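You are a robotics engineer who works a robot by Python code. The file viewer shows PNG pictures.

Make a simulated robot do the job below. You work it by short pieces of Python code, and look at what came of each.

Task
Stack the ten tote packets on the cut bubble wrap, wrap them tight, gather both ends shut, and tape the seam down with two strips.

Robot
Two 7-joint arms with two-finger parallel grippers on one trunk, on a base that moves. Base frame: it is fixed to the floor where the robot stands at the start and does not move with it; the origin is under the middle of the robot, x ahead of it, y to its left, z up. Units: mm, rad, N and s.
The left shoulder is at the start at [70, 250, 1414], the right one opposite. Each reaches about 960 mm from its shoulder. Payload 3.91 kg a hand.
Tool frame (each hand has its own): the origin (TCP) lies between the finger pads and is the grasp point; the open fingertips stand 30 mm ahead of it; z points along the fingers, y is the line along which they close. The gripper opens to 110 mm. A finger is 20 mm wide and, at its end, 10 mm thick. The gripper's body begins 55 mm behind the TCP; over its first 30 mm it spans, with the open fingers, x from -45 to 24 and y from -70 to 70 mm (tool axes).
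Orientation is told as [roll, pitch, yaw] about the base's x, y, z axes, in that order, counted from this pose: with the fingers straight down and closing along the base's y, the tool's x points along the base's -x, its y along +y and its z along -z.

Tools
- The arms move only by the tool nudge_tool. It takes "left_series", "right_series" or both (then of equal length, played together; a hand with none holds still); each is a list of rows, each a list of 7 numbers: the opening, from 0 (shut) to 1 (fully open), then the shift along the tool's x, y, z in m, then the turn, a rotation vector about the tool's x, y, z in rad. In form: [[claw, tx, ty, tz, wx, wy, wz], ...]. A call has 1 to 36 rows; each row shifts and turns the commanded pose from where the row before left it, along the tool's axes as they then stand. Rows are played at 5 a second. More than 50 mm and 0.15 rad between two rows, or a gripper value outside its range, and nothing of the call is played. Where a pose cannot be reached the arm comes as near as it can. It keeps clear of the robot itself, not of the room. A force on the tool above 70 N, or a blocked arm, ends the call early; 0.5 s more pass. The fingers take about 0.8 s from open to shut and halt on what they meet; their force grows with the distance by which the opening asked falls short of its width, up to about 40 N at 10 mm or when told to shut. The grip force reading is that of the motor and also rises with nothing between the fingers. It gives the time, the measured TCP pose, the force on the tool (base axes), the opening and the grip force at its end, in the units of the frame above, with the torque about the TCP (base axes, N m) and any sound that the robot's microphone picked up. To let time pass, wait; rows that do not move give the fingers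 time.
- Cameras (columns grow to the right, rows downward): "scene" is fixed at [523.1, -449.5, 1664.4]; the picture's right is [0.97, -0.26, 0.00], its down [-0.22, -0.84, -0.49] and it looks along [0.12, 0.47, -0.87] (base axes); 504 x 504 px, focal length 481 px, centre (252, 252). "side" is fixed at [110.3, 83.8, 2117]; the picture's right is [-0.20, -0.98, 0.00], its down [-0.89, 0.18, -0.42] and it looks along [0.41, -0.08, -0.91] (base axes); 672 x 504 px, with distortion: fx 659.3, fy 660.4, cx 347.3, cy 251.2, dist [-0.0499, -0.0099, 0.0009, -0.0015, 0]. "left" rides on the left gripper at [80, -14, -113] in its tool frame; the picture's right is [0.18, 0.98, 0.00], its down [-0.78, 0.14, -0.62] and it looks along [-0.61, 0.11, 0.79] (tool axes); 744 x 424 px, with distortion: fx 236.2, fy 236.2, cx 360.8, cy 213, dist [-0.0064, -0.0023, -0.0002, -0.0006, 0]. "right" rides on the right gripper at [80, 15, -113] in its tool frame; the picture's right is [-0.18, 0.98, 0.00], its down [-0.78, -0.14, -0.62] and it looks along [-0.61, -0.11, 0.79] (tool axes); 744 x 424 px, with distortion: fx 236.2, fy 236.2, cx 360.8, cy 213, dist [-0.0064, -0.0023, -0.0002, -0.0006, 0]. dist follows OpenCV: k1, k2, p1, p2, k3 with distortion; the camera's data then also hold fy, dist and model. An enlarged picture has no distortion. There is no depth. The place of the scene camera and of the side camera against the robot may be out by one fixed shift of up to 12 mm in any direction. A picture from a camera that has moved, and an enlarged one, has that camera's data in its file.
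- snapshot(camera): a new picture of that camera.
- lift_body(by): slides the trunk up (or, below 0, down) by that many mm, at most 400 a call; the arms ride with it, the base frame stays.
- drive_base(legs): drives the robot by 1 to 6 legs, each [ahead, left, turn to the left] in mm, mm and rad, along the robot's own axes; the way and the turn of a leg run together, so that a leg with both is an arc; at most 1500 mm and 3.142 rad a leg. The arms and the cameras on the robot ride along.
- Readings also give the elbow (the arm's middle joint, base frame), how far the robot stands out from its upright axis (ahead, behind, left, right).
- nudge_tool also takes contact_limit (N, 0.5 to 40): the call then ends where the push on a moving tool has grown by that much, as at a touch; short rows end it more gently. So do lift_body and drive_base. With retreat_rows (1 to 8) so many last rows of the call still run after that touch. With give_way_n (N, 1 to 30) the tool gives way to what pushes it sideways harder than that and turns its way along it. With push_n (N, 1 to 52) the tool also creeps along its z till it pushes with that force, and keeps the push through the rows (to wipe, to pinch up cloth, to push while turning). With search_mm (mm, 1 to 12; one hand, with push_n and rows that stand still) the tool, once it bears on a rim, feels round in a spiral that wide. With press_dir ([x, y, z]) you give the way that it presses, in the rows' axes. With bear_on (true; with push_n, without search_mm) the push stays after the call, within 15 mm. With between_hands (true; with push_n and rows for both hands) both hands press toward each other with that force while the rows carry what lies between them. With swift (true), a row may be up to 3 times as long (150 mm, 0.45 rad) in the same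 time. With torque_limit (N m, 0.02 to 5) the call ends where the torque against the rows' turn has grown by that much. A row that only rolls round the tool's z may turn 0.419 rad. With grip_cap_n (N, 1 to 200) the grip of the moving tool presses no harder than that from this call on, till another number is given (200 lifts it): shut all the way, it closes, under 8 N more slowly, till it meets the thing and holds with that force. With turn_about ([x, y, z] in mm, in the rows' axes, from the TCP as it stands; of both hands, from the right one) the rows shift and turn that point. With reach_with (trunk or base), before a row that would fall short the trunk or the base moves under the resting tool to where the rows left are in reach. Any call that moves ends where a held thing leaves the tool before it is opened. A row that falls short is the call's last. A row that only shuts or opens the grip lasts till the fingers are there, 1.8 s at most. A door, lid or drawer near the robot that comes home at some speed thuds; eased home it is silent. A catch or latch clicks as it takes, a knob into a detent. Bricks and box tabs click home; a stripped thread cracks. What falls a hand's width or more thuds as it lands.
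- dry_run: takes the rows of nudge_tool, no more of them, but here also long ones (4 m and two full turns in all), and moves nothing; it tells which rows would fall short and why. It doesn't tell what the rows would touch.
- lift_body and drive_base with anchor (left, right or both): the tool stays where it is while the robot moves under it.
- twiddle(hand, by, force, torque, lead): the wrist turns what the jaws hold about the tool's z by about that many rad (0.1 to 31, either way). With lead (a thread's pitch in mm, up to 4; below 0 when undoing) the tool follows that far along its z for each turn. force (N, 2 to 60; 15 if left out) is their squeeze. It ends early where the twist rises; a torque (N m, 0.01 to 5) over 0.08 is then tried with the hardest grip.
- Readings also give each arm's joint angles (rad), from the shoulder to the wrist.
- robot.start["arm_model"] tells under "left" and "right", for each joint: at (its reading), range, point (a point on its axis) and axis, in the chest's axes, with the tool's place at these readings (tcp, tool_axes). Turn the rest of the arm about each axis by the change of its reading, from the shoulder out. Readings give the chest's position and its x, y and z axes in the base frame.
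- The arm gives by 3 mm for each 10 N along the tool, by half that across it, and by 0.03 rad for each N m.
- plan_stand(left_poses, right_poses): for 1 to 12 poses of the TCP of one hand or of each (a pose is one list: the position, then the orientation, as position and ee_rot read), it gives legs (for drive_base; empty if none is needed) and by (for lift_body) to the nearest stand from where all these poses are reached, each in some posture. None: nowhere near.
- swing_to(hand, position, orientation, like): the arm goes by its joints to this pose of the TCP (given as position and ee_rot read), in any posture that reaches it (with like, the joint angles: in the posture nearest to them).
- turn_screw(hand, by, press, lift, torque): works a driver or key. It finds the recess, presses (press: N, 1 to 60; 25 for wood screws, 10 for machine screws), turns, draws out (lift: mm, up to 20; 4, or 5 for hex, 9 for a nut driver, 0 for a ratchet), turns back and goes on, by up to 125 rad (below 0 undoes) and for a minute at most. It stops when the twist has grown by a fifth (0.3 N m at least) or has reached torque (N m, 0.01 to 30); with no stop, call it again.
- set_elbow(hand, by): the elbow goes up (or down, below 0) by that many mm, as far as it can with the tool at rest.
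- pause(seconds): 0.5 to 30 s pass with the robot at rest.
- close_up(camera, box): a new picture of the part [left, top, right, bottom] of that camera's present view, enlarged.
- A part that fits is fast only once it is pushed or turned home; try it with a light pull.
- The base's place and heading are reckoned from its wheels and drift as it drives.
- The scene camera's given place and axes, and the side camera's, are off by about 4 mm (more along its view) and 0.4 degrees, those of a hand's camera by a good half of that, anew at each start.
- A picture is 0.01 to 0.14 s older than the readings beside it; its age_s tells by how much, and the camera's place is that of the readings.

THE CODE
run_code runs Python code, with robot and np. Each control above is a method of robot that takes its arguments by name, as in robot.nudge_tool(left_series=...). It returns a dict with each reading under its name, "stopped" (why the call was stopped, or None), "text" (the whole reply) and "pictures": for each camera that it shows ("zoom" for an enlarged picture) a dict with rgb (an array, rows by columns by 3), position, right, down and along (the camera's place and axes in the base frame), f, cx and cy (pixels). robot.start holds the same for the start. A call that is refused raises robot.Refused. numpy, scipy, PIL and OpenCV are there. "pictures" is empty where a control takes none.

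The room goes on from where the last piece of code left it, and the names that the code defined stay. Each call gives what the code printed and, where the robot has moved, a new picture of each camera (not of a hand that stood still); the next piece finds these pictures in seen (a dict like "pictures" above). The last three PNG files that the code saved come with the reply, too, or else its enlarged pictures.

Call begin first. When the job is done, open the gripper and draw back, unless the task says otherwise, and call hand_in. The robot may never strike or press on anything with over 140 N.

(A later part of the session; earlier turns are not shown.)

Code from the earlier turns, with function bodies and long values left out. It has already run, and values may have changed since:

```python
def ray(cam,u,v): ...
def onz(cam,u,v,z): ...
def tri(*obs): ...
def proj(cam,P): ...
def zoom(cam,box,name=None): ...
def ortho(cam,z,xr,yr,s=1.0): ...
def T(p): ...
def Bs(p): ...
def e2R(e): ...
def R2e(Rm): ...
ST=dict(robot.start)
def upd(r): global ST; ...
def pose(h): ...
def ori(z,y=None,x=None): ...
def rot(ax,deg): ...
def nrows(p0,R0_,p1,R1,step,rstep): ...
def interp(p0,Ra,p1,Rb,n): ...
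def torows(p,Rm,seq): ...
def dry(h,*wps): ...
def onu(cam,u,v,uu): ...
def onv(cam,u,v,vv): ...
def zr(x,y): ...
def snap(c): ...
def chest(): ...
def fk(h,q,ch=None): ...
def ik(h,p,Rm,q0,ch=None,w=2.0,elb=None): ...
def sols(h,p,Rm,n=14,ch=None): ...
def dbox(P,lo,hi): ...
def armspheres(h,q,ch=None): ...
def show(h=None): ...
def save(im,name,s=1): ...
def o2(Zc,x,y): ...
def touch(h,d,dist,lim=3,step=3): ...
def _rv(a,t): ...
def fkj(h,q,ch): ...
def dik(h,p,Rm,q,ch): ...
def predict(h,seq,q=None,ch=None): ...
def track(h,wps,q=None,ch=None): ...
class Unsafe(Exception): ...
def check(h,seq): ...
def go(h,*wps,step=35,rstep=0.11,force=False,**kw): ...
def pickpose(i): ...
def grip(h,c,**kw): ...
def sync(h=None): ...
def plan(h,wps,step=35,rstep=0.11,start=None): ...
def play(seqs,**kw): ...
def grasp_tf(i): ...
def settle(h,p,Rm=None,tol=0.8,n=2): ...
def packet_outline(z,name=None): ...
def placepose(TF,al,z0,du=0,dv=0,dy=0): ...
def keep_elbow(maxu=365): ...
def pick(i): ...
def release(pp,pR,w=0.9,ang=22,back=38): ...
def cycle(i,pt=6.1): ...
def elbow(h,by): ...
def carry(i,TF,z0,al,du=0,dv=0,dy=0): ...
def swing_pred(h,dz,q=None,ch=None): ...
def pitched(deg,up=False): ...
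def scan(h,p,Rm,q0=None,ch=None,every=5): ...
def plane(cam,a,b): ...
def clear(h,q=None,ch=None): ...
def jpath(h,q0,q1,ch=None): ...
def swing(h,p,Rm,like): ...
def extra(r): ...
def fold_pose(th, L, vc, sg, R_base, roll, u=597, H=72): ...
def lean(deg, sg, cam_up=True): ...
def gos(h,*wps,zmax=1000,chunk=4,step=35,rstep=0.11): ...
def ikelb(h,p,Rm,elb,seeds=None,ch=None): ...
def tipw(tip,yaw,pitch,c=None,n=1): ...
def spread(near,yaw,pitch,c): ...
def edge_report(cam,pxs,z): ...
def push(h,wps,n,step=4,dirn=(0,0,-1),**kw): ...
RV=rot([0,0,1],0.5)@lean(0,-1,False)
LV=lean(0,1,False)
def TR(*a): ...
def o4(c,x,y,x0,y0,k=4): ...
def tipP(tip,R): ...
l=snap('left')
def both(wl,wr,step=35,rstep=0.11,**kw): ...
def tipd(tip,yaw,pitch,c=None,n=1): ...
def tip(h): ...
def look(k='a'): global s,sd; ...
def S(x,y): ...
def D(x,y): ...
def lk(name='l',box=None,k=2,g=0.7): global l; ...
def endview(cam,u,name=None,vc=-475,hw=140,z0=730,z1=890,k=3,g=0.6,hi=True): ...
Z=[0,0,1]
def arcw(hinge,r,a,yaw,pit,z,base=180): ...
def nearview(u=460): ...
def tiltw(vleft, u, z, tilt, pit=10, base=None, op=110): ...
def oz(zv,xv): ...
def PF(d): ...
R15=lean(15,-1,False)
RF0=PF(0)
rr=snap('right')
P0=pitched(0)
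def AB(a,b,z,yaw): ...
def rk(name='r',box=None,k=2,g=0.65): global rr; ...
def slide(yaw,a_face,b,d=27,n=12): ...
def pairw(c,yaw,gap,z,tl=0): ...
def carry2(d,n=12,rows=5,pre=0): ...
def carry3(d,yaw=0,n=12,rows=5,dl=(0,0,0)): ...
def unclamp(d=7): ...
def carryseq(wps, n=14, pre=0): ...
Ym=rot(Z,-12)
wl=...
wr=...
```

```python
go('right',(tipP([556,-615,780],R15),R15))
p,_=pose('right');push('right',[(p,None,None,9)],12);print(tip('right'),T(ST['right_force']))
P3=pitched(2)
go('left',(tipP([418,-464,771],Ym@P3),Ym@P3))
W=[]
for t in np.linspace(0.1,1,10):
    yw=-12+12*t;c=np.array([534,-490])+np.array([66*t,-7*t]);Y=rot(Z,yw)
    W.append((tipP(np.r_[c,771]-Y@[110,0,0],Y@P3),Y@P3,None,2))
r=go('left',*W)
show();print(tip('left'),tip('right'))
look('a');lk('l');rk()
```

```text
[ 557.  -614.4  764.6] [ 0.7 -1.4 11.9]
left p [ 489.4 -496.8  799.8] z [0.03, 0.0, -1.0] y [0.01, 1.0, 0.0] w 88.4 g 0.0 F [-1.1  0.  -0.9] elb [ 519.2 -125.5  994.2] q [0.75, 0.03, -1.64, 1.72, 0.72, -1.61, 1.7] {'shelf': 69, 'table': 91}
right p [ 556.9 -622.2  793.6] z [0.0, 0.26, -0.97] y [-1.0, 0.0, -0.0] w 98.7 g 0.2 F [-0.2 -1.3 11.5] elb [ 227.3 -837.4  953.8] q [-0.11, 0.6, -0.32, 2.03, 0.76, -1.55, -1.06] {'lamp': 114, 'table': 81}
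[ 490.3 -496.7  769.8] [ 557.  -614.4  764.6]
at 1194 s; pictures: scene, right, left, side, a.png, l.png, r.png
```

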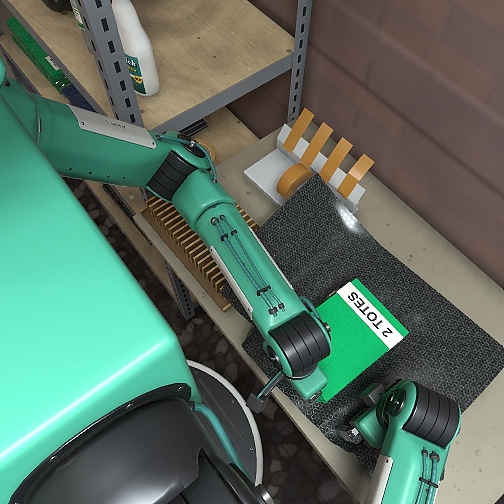

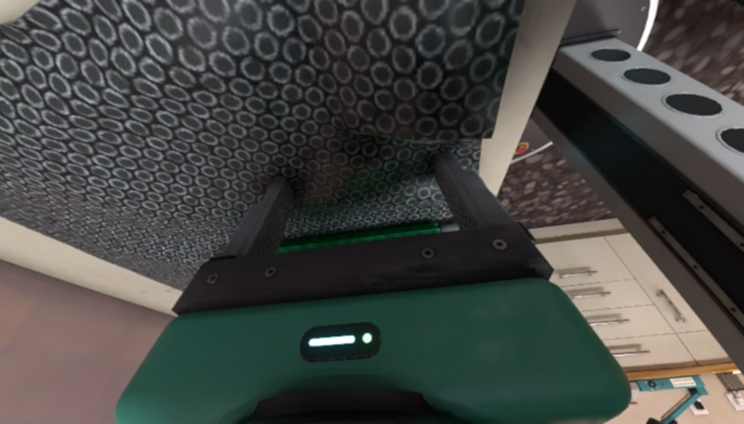

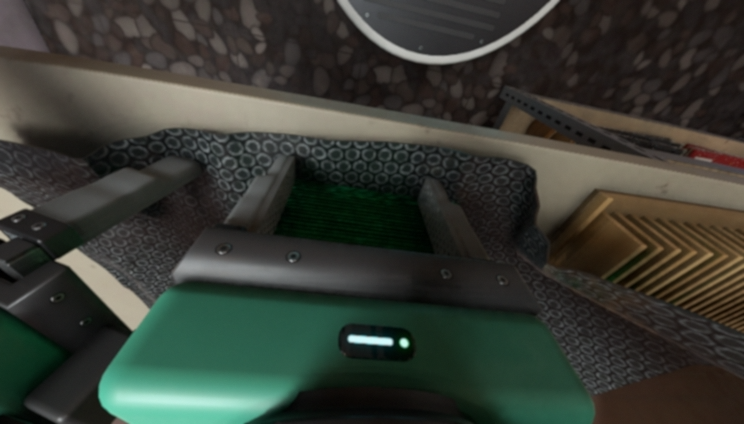

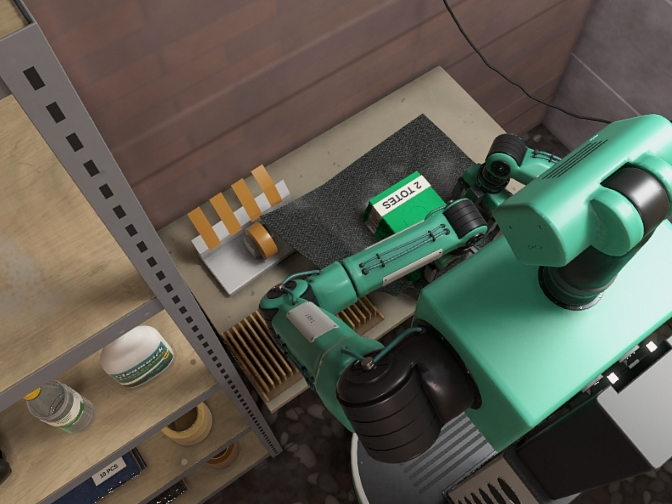

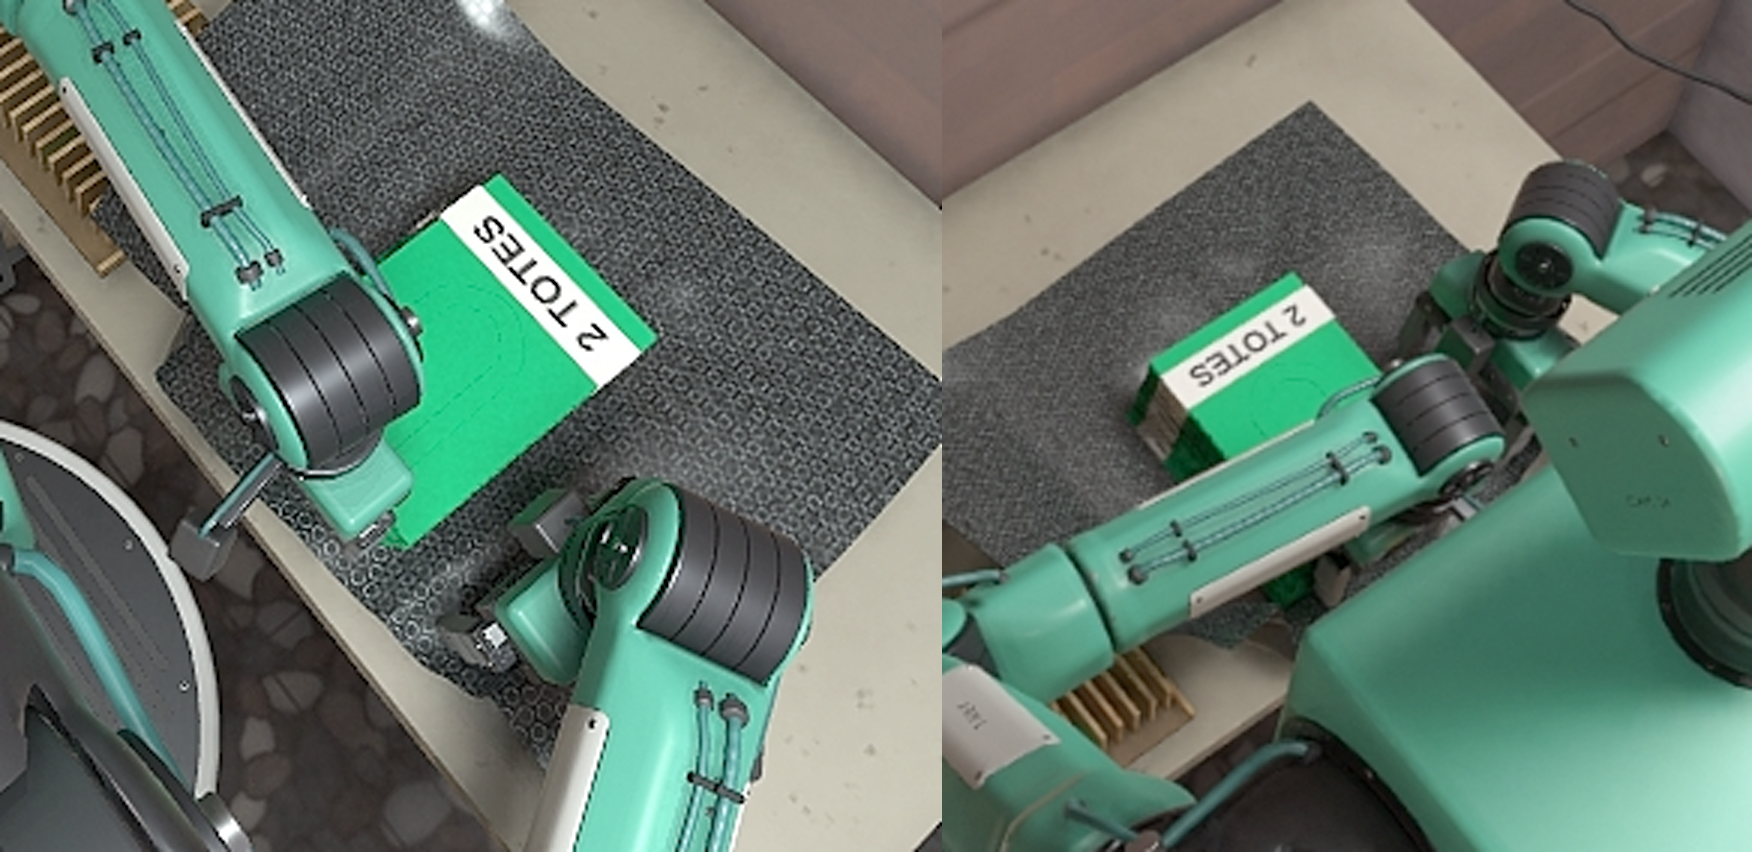

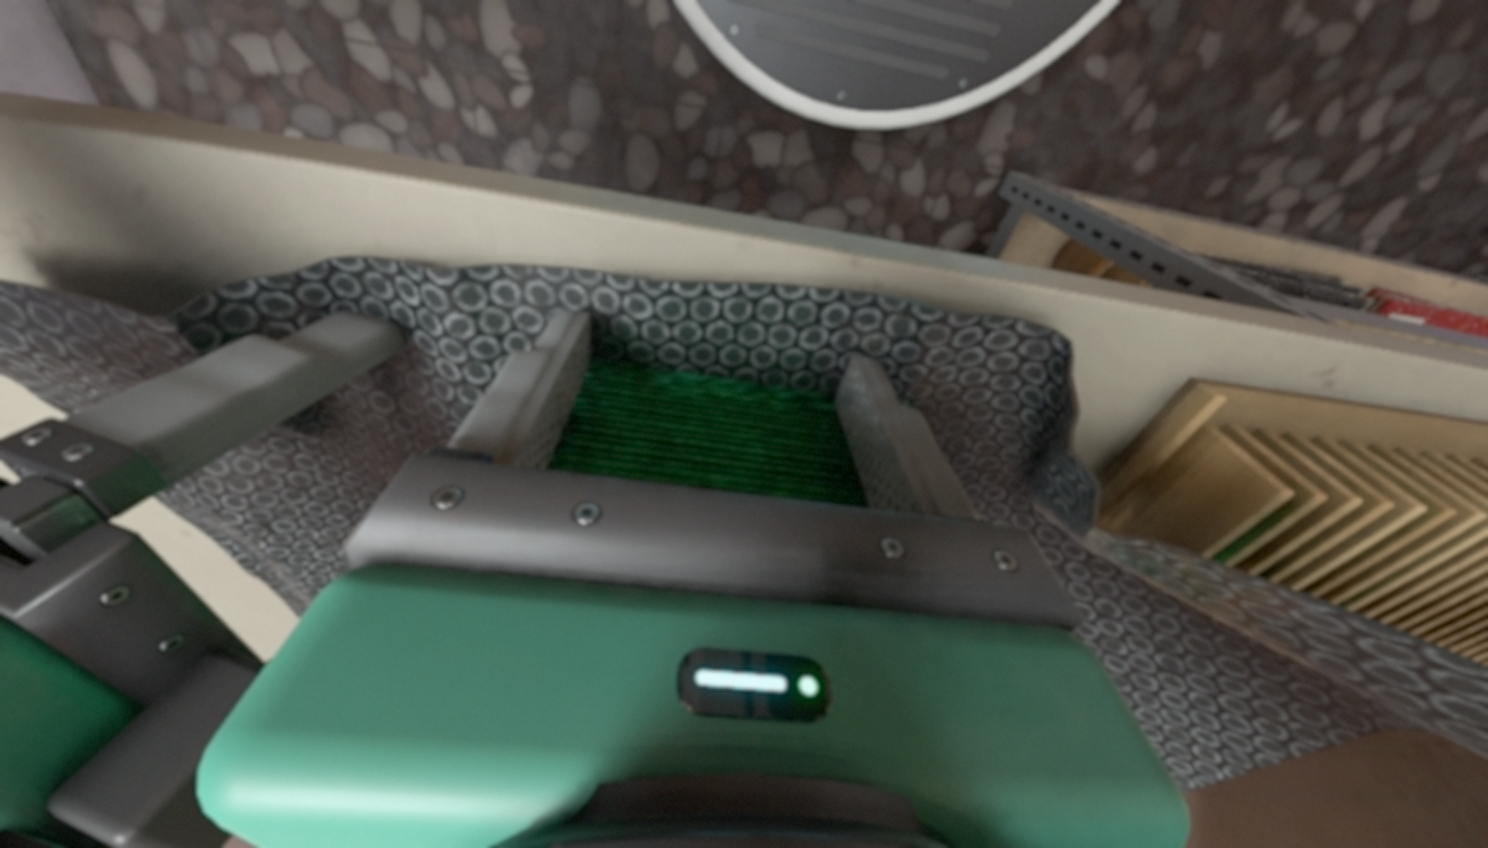

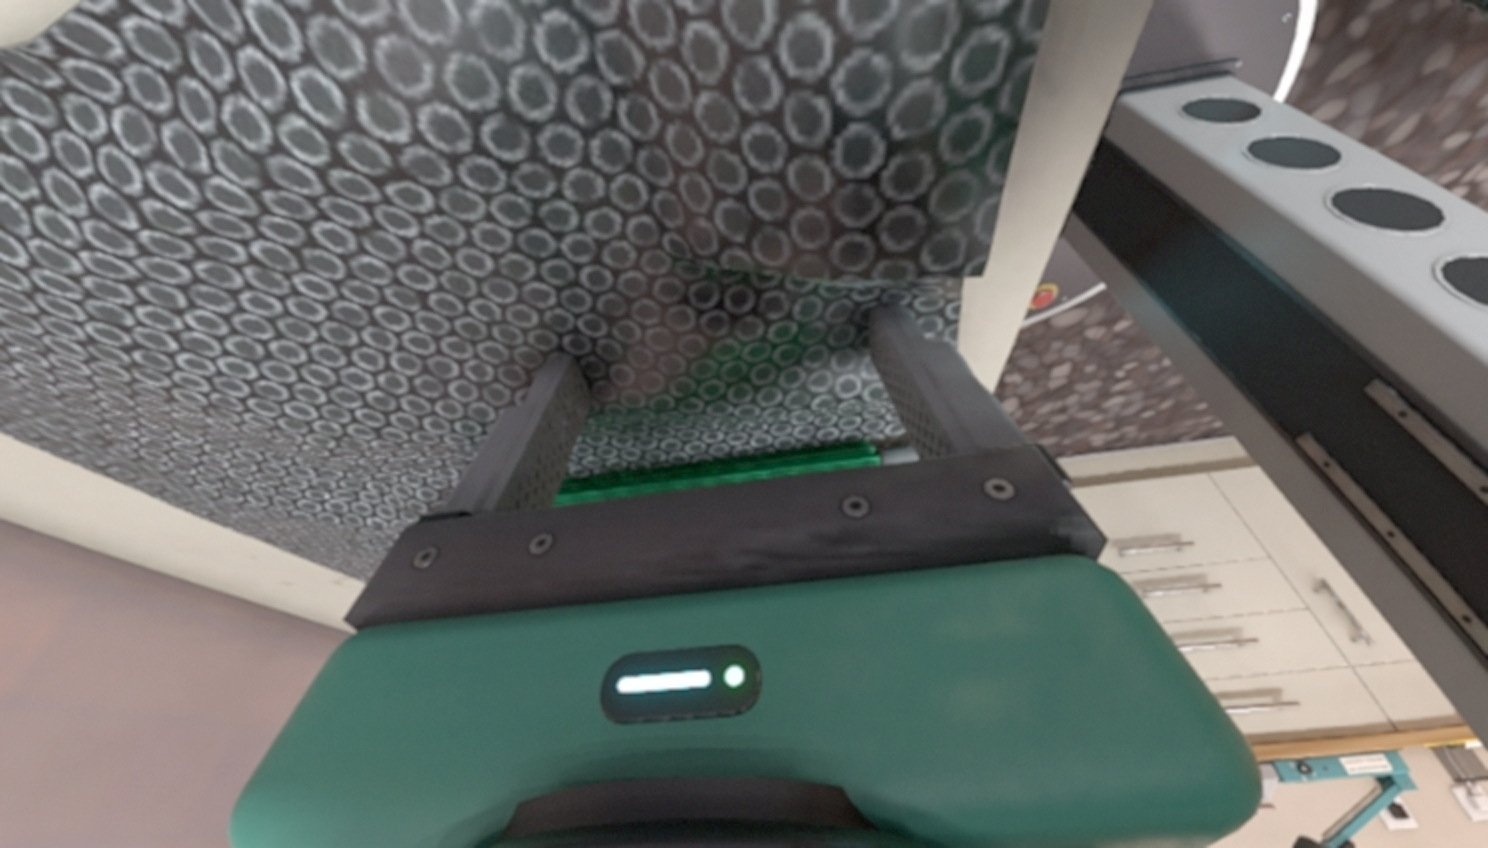

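```python
FRc=T(onz(*D(1310,101),764));print('FR',FRc)
rim=np.array([T(onz(*S(580,82),764)),T(onz(*S(760,232),764)),T(onz(*S(938,378),764)),T(onz(*D(1150,212),765)),T(onz(*D(1020,310),766)),FRc]);print(rim)
re=np.array([T(onz(*S(941,440),764)),T(onz(*S(830,565),764)),T(onz(*D(1400,183),764)),T(onz(*D(1465,247),766)),FRc]);print(re)
nr=np.array([T(onz(*o2(l,*p),766)) for p in [(350,258),(550,266),(700,281),(850,291),(1040,325)]]);print(nr)
for yw in (2,4,6):
    print(yw,np.round((rim@rot(Z,yw))[:,0],1),np.round((re@rot(Z,yw))[:,1],1),np.round((nr@rot(Z,yw))[:,0],1))
print('top',TR(S(657,338),D(1292,271)),TR(S(499,174),D(1149,358)),T(onz(*S(407,549),833)))
print('bottom R',T(onz(*o2(rr,876,445),768)),T(onz(*o2(rr,565,480),768)),'far L',T(onz(*D(1126,416),768)))
```

```text
FR [ 846.8 -713.4  764. ]
[[ 836.  -402.5  764. ]
 [ 845.  -560.7  764. ]
 [ 854.3 -700.   764. ]
 [ 835.5 -537.7  765. ]
 [ 820.9 -398.7  766. ]
 [ 846.8 -713.4  764. ]]
[[ 822.4 -726.1  764. ]
 [ 707.  -731.   764. ]
 [ 739.2 -722.2  764. ]
 [ 660.  -724.3  766. ]
 [ 846.8 -713.4  764. ]]
[[ 479.3 -615.5  766. ]
 [ 471.2 -554.   766. ]
 [ 467.8 -506.8  766. ]
 [ 462.6 -458.4  766. ]
 [ 462.8 -390.2  766. ]]
2 [821.4 824.9 829.3 816.2 806.5 821.4] [-754.4 -755.2 -747.6 -746.9 -742.6] [457.5 451.5 449.8 446.3 448.9]
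4 [805.9 803.8 803.4 796.  791.1 795. ] [-781.7 -778.5 -772.  -768.6 -770.8] [435.2 431.4 431.3 429.5 434.4]
6 [789.3 781.7 776.4 774.7 774.7 767.6] [-808.1 -800.9 -795.5 -789.4 -798.1] [412.3 410.7 412.3 412.1 419.4]
top (array([ 702.3, -571.2,  822. ]), array([2.9, 2.9])) (array([ 701.8, -433.3,  830.5]), array([3.4, 3.4])) [ 497.7 -567.7  833. ]
bottom R [ 500.8 -549.6  768. ] [ 642.1 -555.   768. ] far L [ 694.7 -410.2  768. ]
at 1194 s; pictures: none, as the robot has not moved
```

```python
pr,Rr=pose('right');sync('right')
both([(tipP([505,-497,770.5],P3),P3,None,12)],[(pr+[-36,3,0],rot(Z,-1)@Rr,None,12)])
show();print(tip('left'),tip('right'))
look('a');lk('l');rk()
```

```text
left p [ 503.1 -495.3  799.6] z [0.04, -0.0, -1.0] y [-0.0, 1.0, -0.0] w 88.5 g 0.2 F [-1.  -0.4  0.2] elb [ 519.8 -125.4  996.1] q [0.76, 0.04, -1.63, 1.7, 0.72, -1.59, 1.68] {'shelf': 67, 'table': 88}
right p [ 523.1 -620.2  795. ] z [0.01, 0.26, -0.97] y [-1.0, 0.02, -0.0] w 98.2 g 0.1 F [ 3.6  0.4 11.9] elb [ 195.1 -846.   962. ] q [-0.21, 0.63, -0.3, 2.11, 0.73, -1.52, -1.02] {'lamp': 103, 'table': 81}
[ 504.2 -495.4  769.6] [ 523.4 -612.4  766. ]
at 1198 s; pictures: scene, right, left, side, a.png, l.png, r.png
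```

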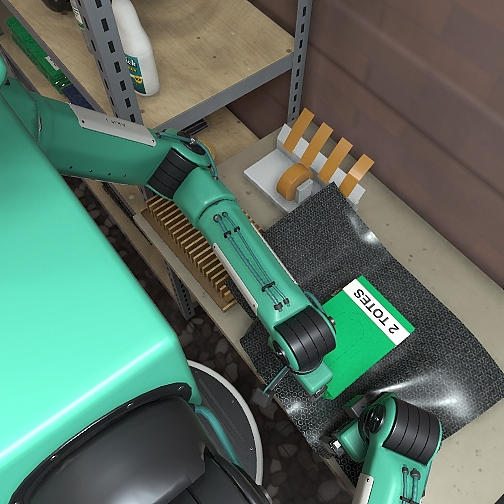

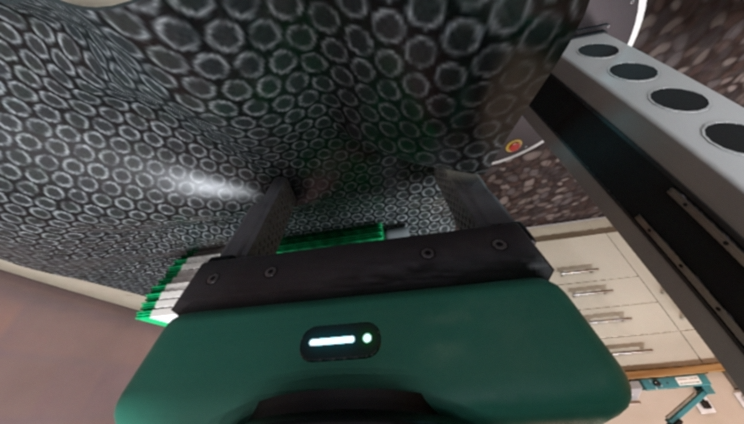

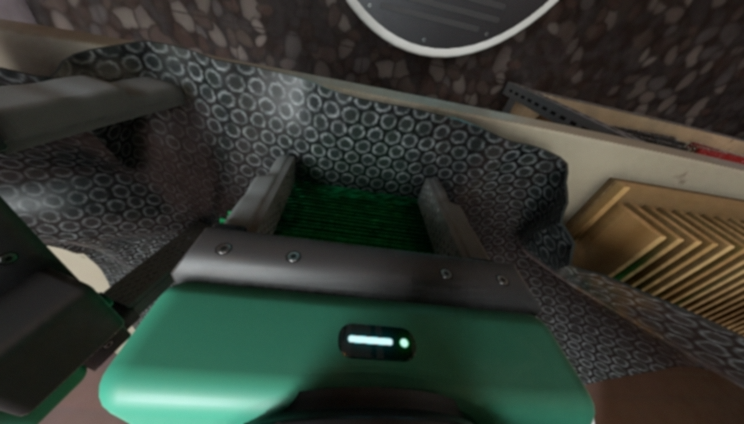

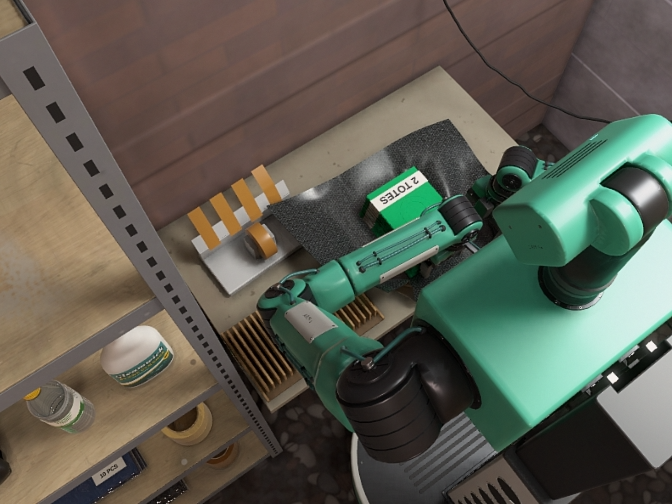

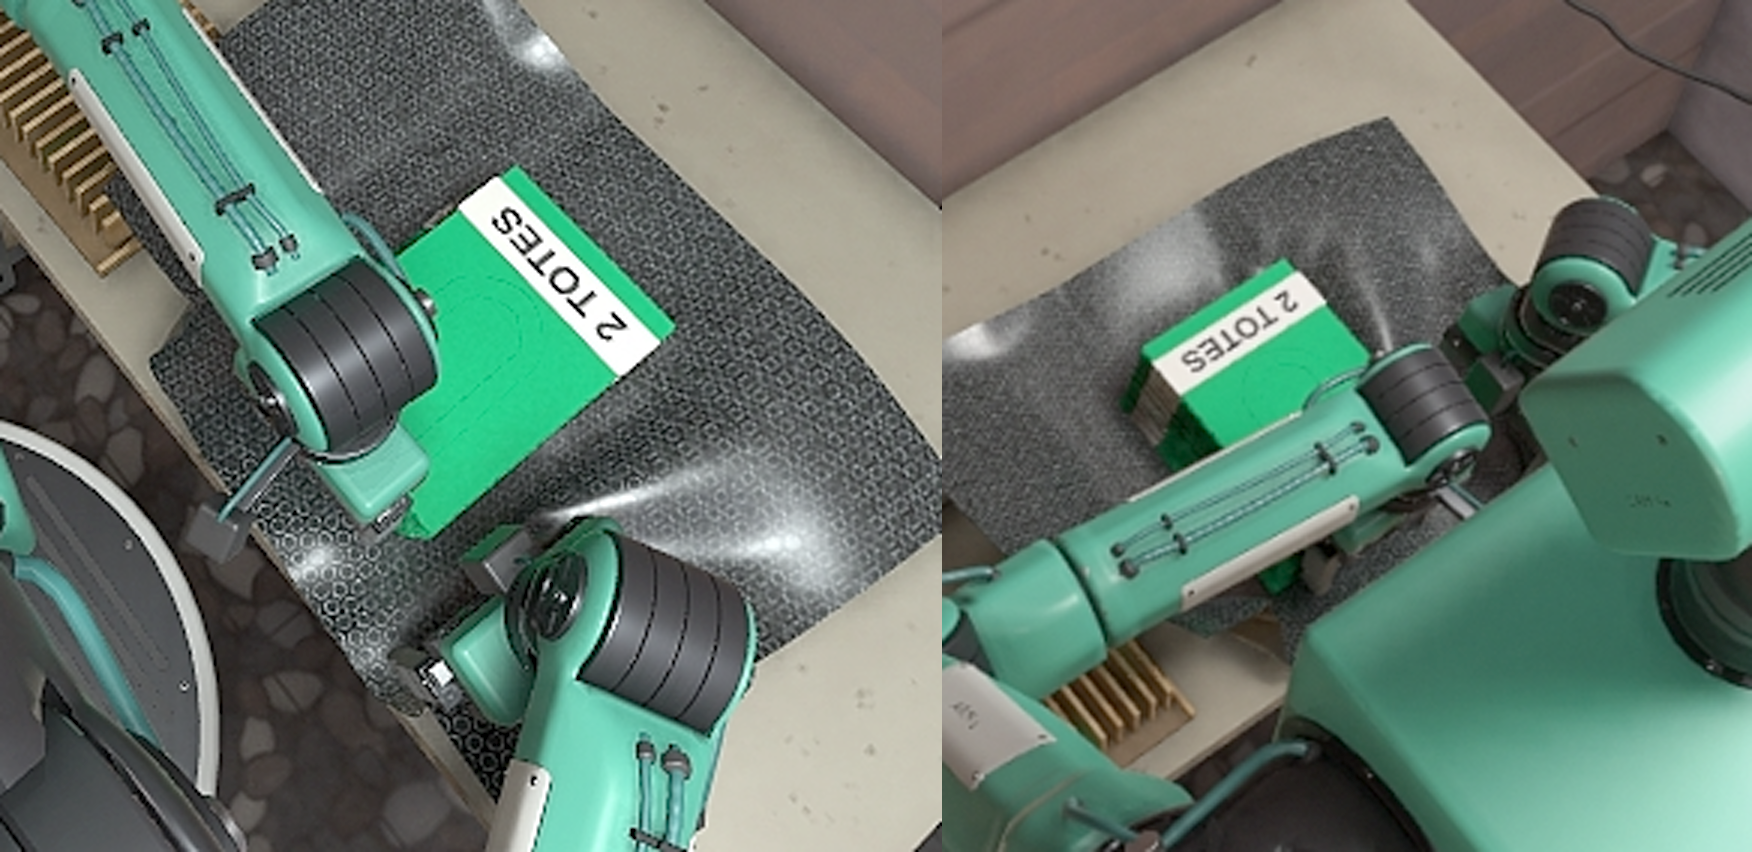

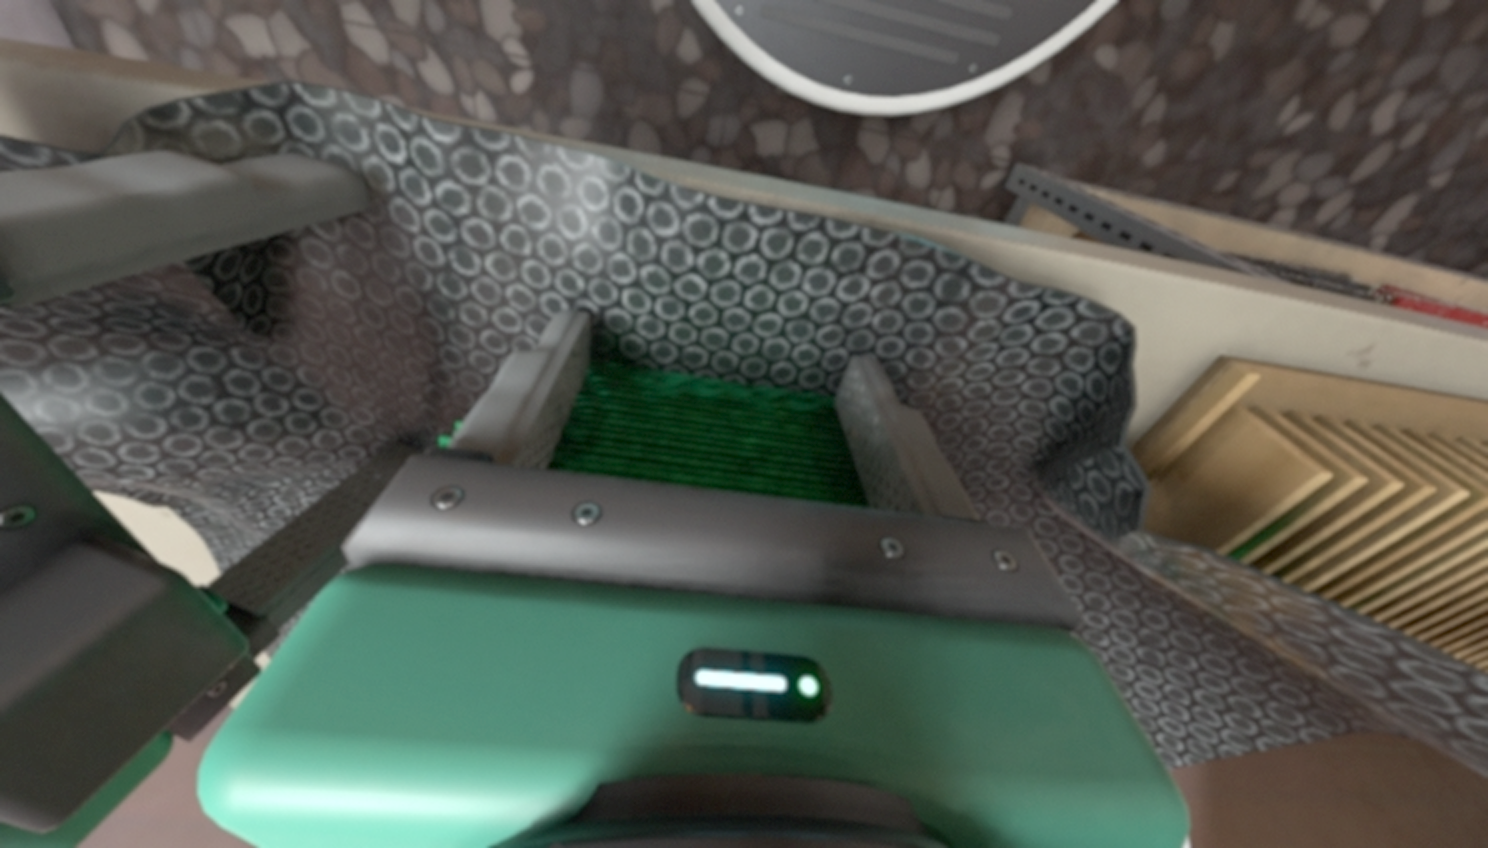

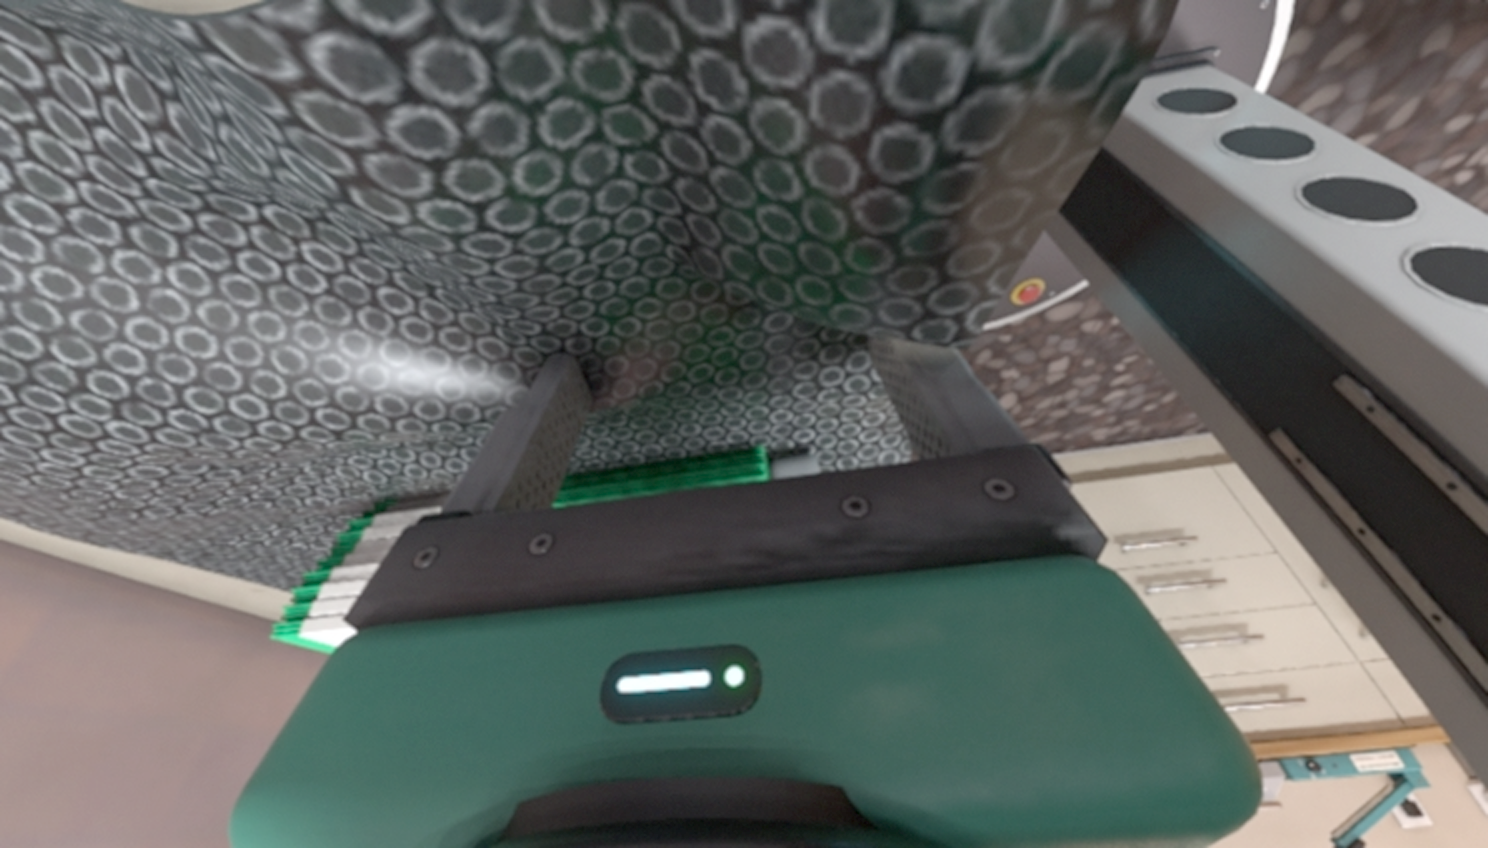

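```python
gos('right',(tipP([526,-615,790],R15),R15),(tipP([570,-635,880],R15),R15),zmax=960)
look('a');lk('l');rk()
```

```text
OFF by [-0.3 -0.7 -5.8]
at 1200 s; pictures: scene, right, side, a.png, l.png, r.png
```

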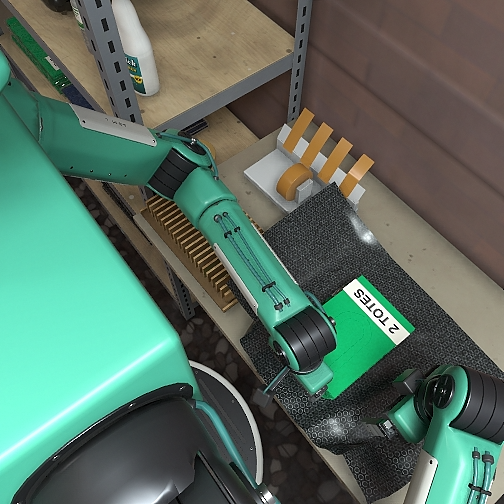

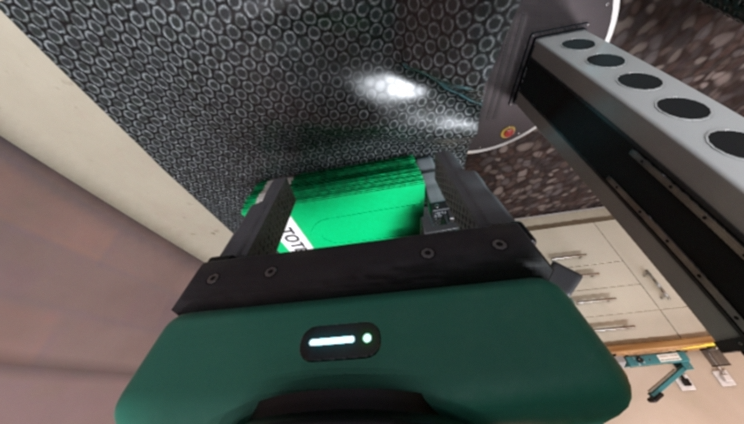

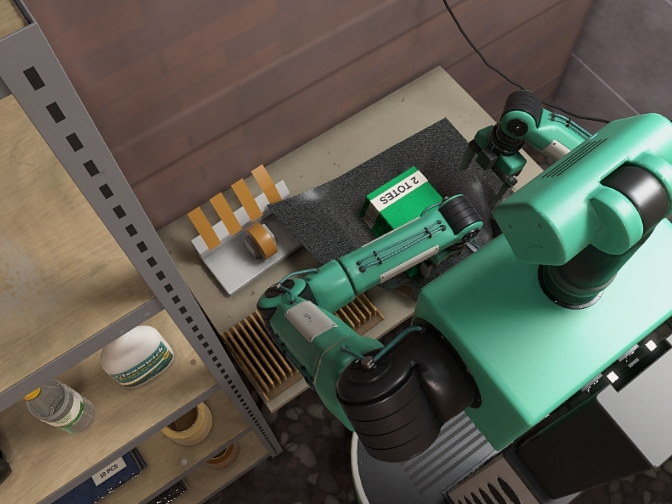

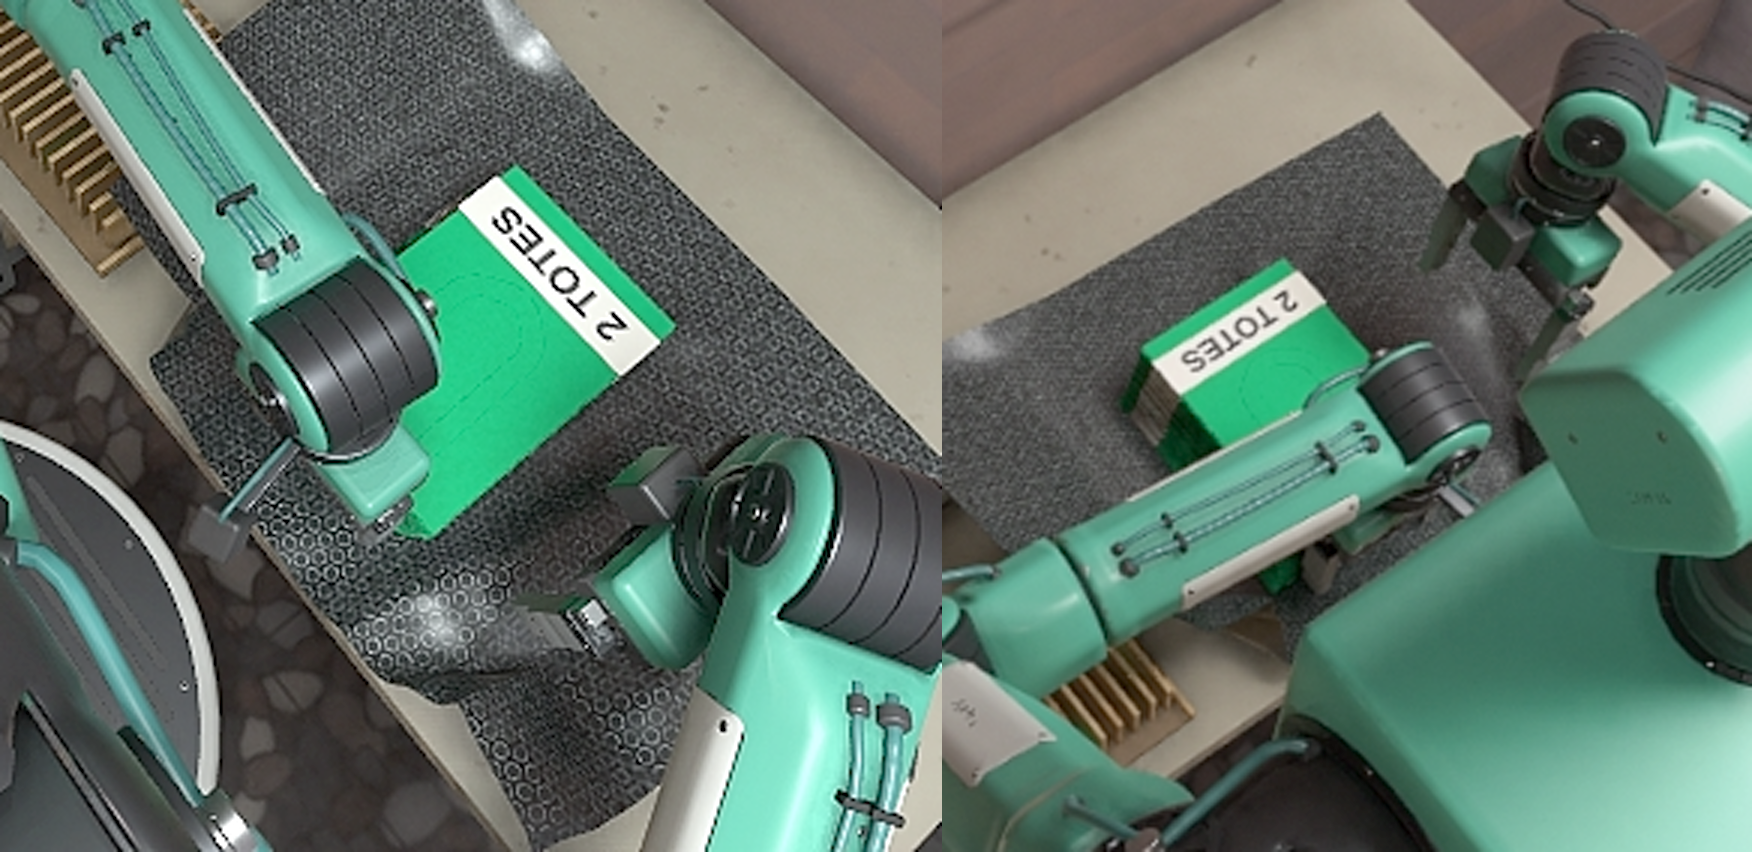

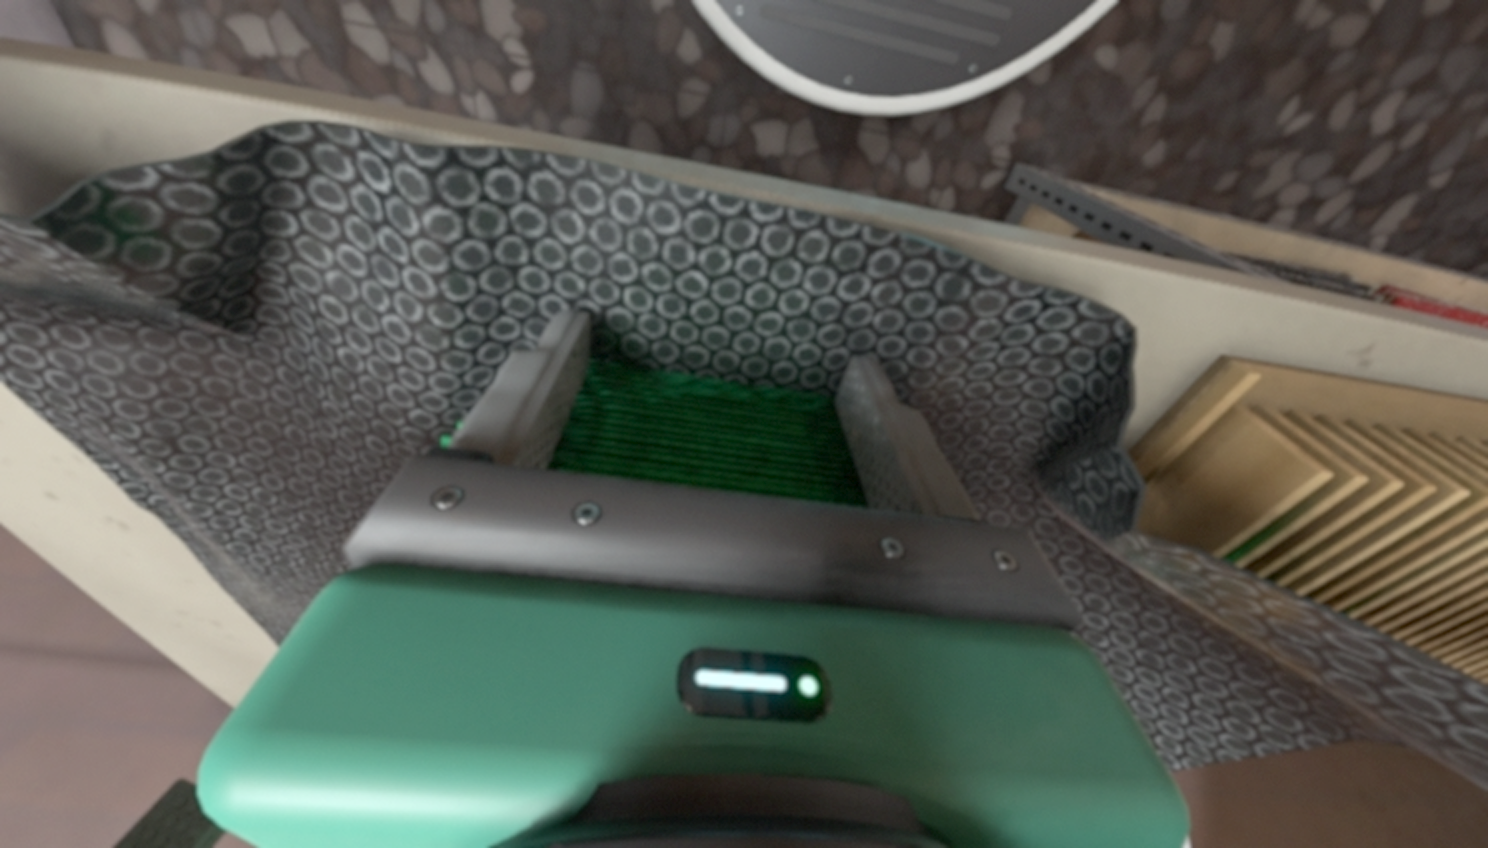

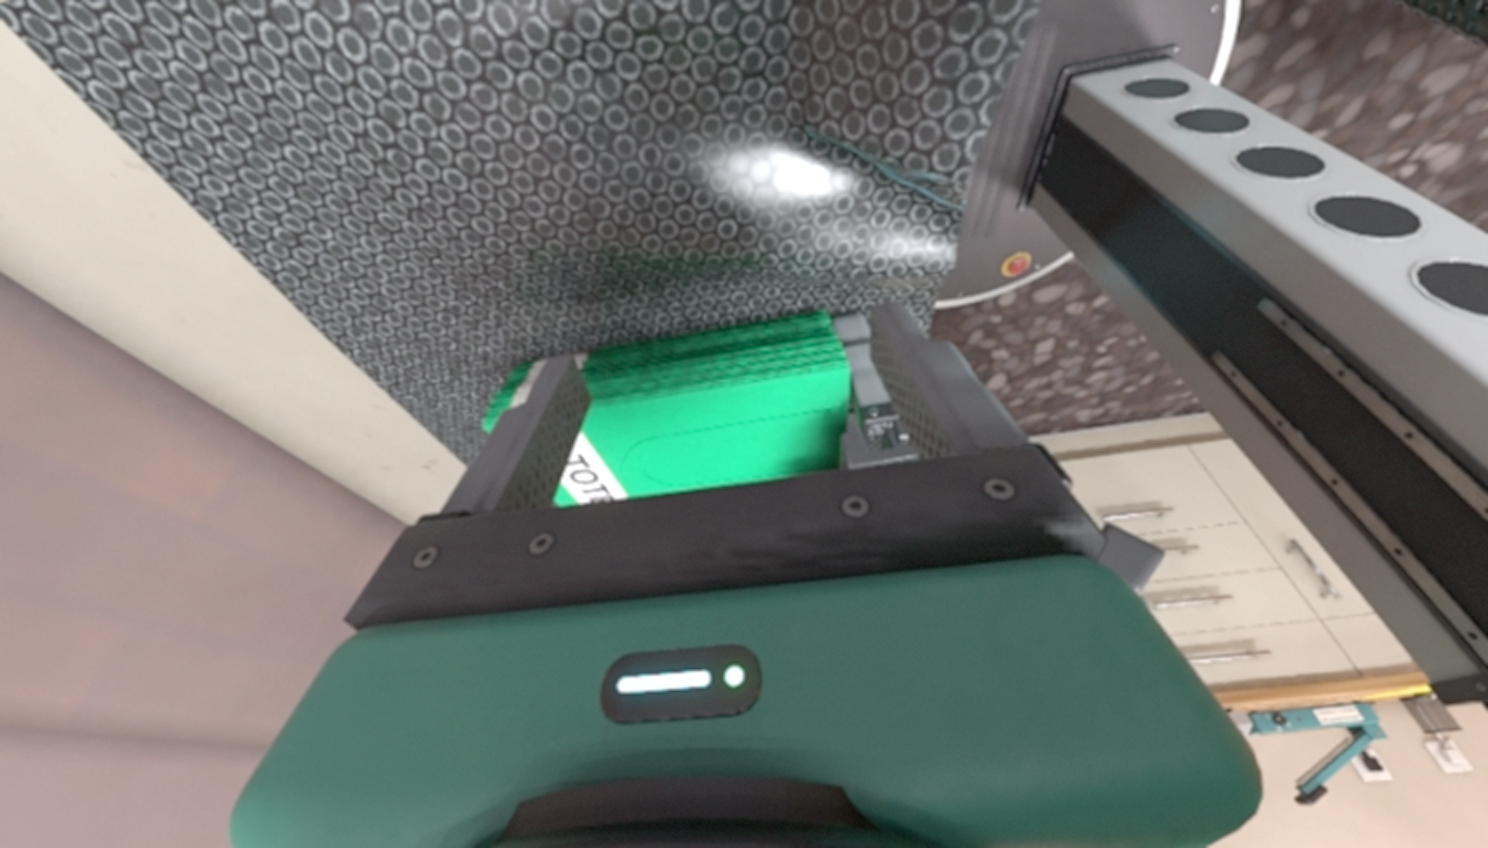

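```python
FRc=T(onz(*D(1380,112),764));print('FR',FRc)
rim=np.array([T(onz(*S(610,118),764)),T(onz(*S(780,295),764)),T(onz(*S(938,455),764)),T(onz(*D(1220,203),765)),T(onz(*D(1070,285),766)),FRc,T(onz(*o2(rr,200,240),765)),T(onz(*o2(rr,420,425),765))]);print(rim)
re=np.array([T(onz(*D(1455,195),764)),FRc,T(onz(*o2(l,130,490),766)),T(onz(*o2(l,260,625),764))]);print(re)
nr=np.array([T(onz(*o2(l,*p),766)) for p in [(310,122),(500,148),(700,190),(900,234),(1090,302)]]);print(nr)
for yw in (-2,-4,-6):
    print(yw,np.round((rim@rot(Z,yw))[:,0],1),np.round((re@rot(Z,yw))[:,1],1),np.round((nr@rot(Z,yw))[:,0],1))
print('top',TR(S(677,326),D(1284,259),o2(rr,484,428)),TR(S(516,166),D(1140,348)),T(onz(*S(428,539),833)))
print('bottom R',T(onz(*o2(rr,829,313),768)),T(onz(*o2(rr,520,365),768)),'far L',T(onz(*D(1121,408),768)),T(onz(*D(1275,597),768)))
```

```text
FR [ 803.9 -754.2  764. ]
[[ 831.  -436.2  764. ]
 [ 819.8 -598.9  764. ]
 [ 813.  -730.8  764. ]
 [ 809.2 -589.3  765. ]
 [ 816.6 -444.2  766. ]
 [ 803.9 -754.2  764. ]
 [ 823.2 -668.2  765. ]
 [ 818.2 -512.1  765. ]]
[[ 703.9 -751.5  764. ]
 [ 803.9 -754.2  764. ]
 [ 627.7 -754.1  766. ]
 [ 760.7 -753.3  764. ]]
[[ 455.6 -614.9  766. ]
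 [ 453.  -566.2  766. ]
 [ 453.5 -512.   766. ]
 [ 454.5 -452.1  766. ]
 [ 463.1 -382.8  766. ]]
-2 [845.7 840.2 838.  829.3 831.6 829.8 846.  835.6] [-726.5 -725.7 -731.7 -726.3] [476.7 472.5 471.1 470.  476.2]
-4 [859.4 859.6 862.  848.4 845.6 854.6 867.8 851.9] [-700.6 -696.3 -708.5 -698.4] [497.3 491.4 488.2 484.9 488.7]
-6 [872.  877.9 885.  866.4 858.5 878.4 888.5 867.3] [-673.8 -666.1 -684.3 -669.7] [517.3 509.7 504.6 499.3 500.6]
top (array([ 712.1, -571.4,  830.1]), array([5.1, 4.6, 1.3])) (array([ 715.8, -435. ,  825.5]), array([4.4, 4.4])) [ 510.7 -571.2  833. ]
bottom R [ 513.7 -554.6  768. ] [ 713.  -555.6  768. ] far L [ 702.5 -411.2  768. ] [ 508.8 -410.5  768. ]
at 1200 s; pictures: none, as the robot has not moved
```

```python
gos('right',(tipP([600,-605,860],RV),RV),(tipP([600,-596,785],RV),RV),zmax=960)
p,_=pose('right');push('right',[(p,None,None,10)],12);print(tip('right'),T(ST['right_force']))
go('left',(tipP([529,-495.5,770.5],rot(Z,-2)@P3),rot(Z,-2)@P3,None,9))
print(tip('left'))
go('left',(tipP([518,-495,775],P0),P0))
wl=[(tipP([510,-485,865],P0),P0),(tipP([570,-420,870],rot(Z,-50)@P0),rot(Z,-50)@P0),(tipP([636,-388,860],LV),LV,0.95),(tipP([636,-390,800],LV),LV)]
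track('left',wl)
gos('left',*wl,zmax=975)
show();look('a');lk('l');rk()
```

```text
[ 600.6 -596.   763.6] [-1.4 -1.   9.9]
[ 529.7 -495.6  769.7]
   [ 510. -485.  895.] err 0.0 [0.84, 0.05, -1.5, 1.85, 0.87, -1.77, 1.71] elb [ 544.7 -121.4 1023.2] wr [ 510.  -485.1 1085. ] {'shelf': 63}
   [ 570. -420.  900.] err 0.3 [1.04, 0.23, -1.59, 1.89, 1.04, -1.6, 0.79] elb [ 585.3  -49.7 1090.2] wr [ 570.  -419.9 1090.2] {'shelf': 0}
   [ 636. -388.  890.] err 0.3 [1.16, 0.3, -1.66, 1.77, 1.14, -1.45, -0.05] elb [ 600.7  -22.8 1133.3] wr [ 636.  -387.8 1080.1] {'shelf': -17}
   [ 636. -390.  830.] err 0.0 [1.09, 0.27, -1.71, 1.67, 1.07, -1.36, -0.08] elb [ 589.7  -32.3 1105.3] wr [ 636. -390. 1020.] {'shelf': -16, 'table': 119}
Traceback (most recent call last):
  File "code220", line 8, in <module>
    gos('left',*wl,zmax=975)
    ~~~^^^^^^^^^^^^^^^^^^^^^
  File "code69", line 8, in gos
    check(h,s[i:i+chunk]);r=play({h:s[i:i+chunk]})
    ~~~~~^^^^^^^^^^^^^^^^
  File "code31", line 44, in check
    if bad or em>4: raise Unsafe(f'{h} {bad} err {em:.1f} q {np.round(q,2).tolist()}')
                    ^^^^^^^^^^^^^^^^^^^^^^^^^^^^^^^^^^^^^^^^^^^^^^^^^^^^^^^^^^^^^^^^^^
Unsafe: left {'shelf': -2} err 0.3 q [0.8, 0.21, -1.33, 1.87, 0.85, -1.8, 0.51]
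at 1213 s; pictures: scene, right, left, side
```

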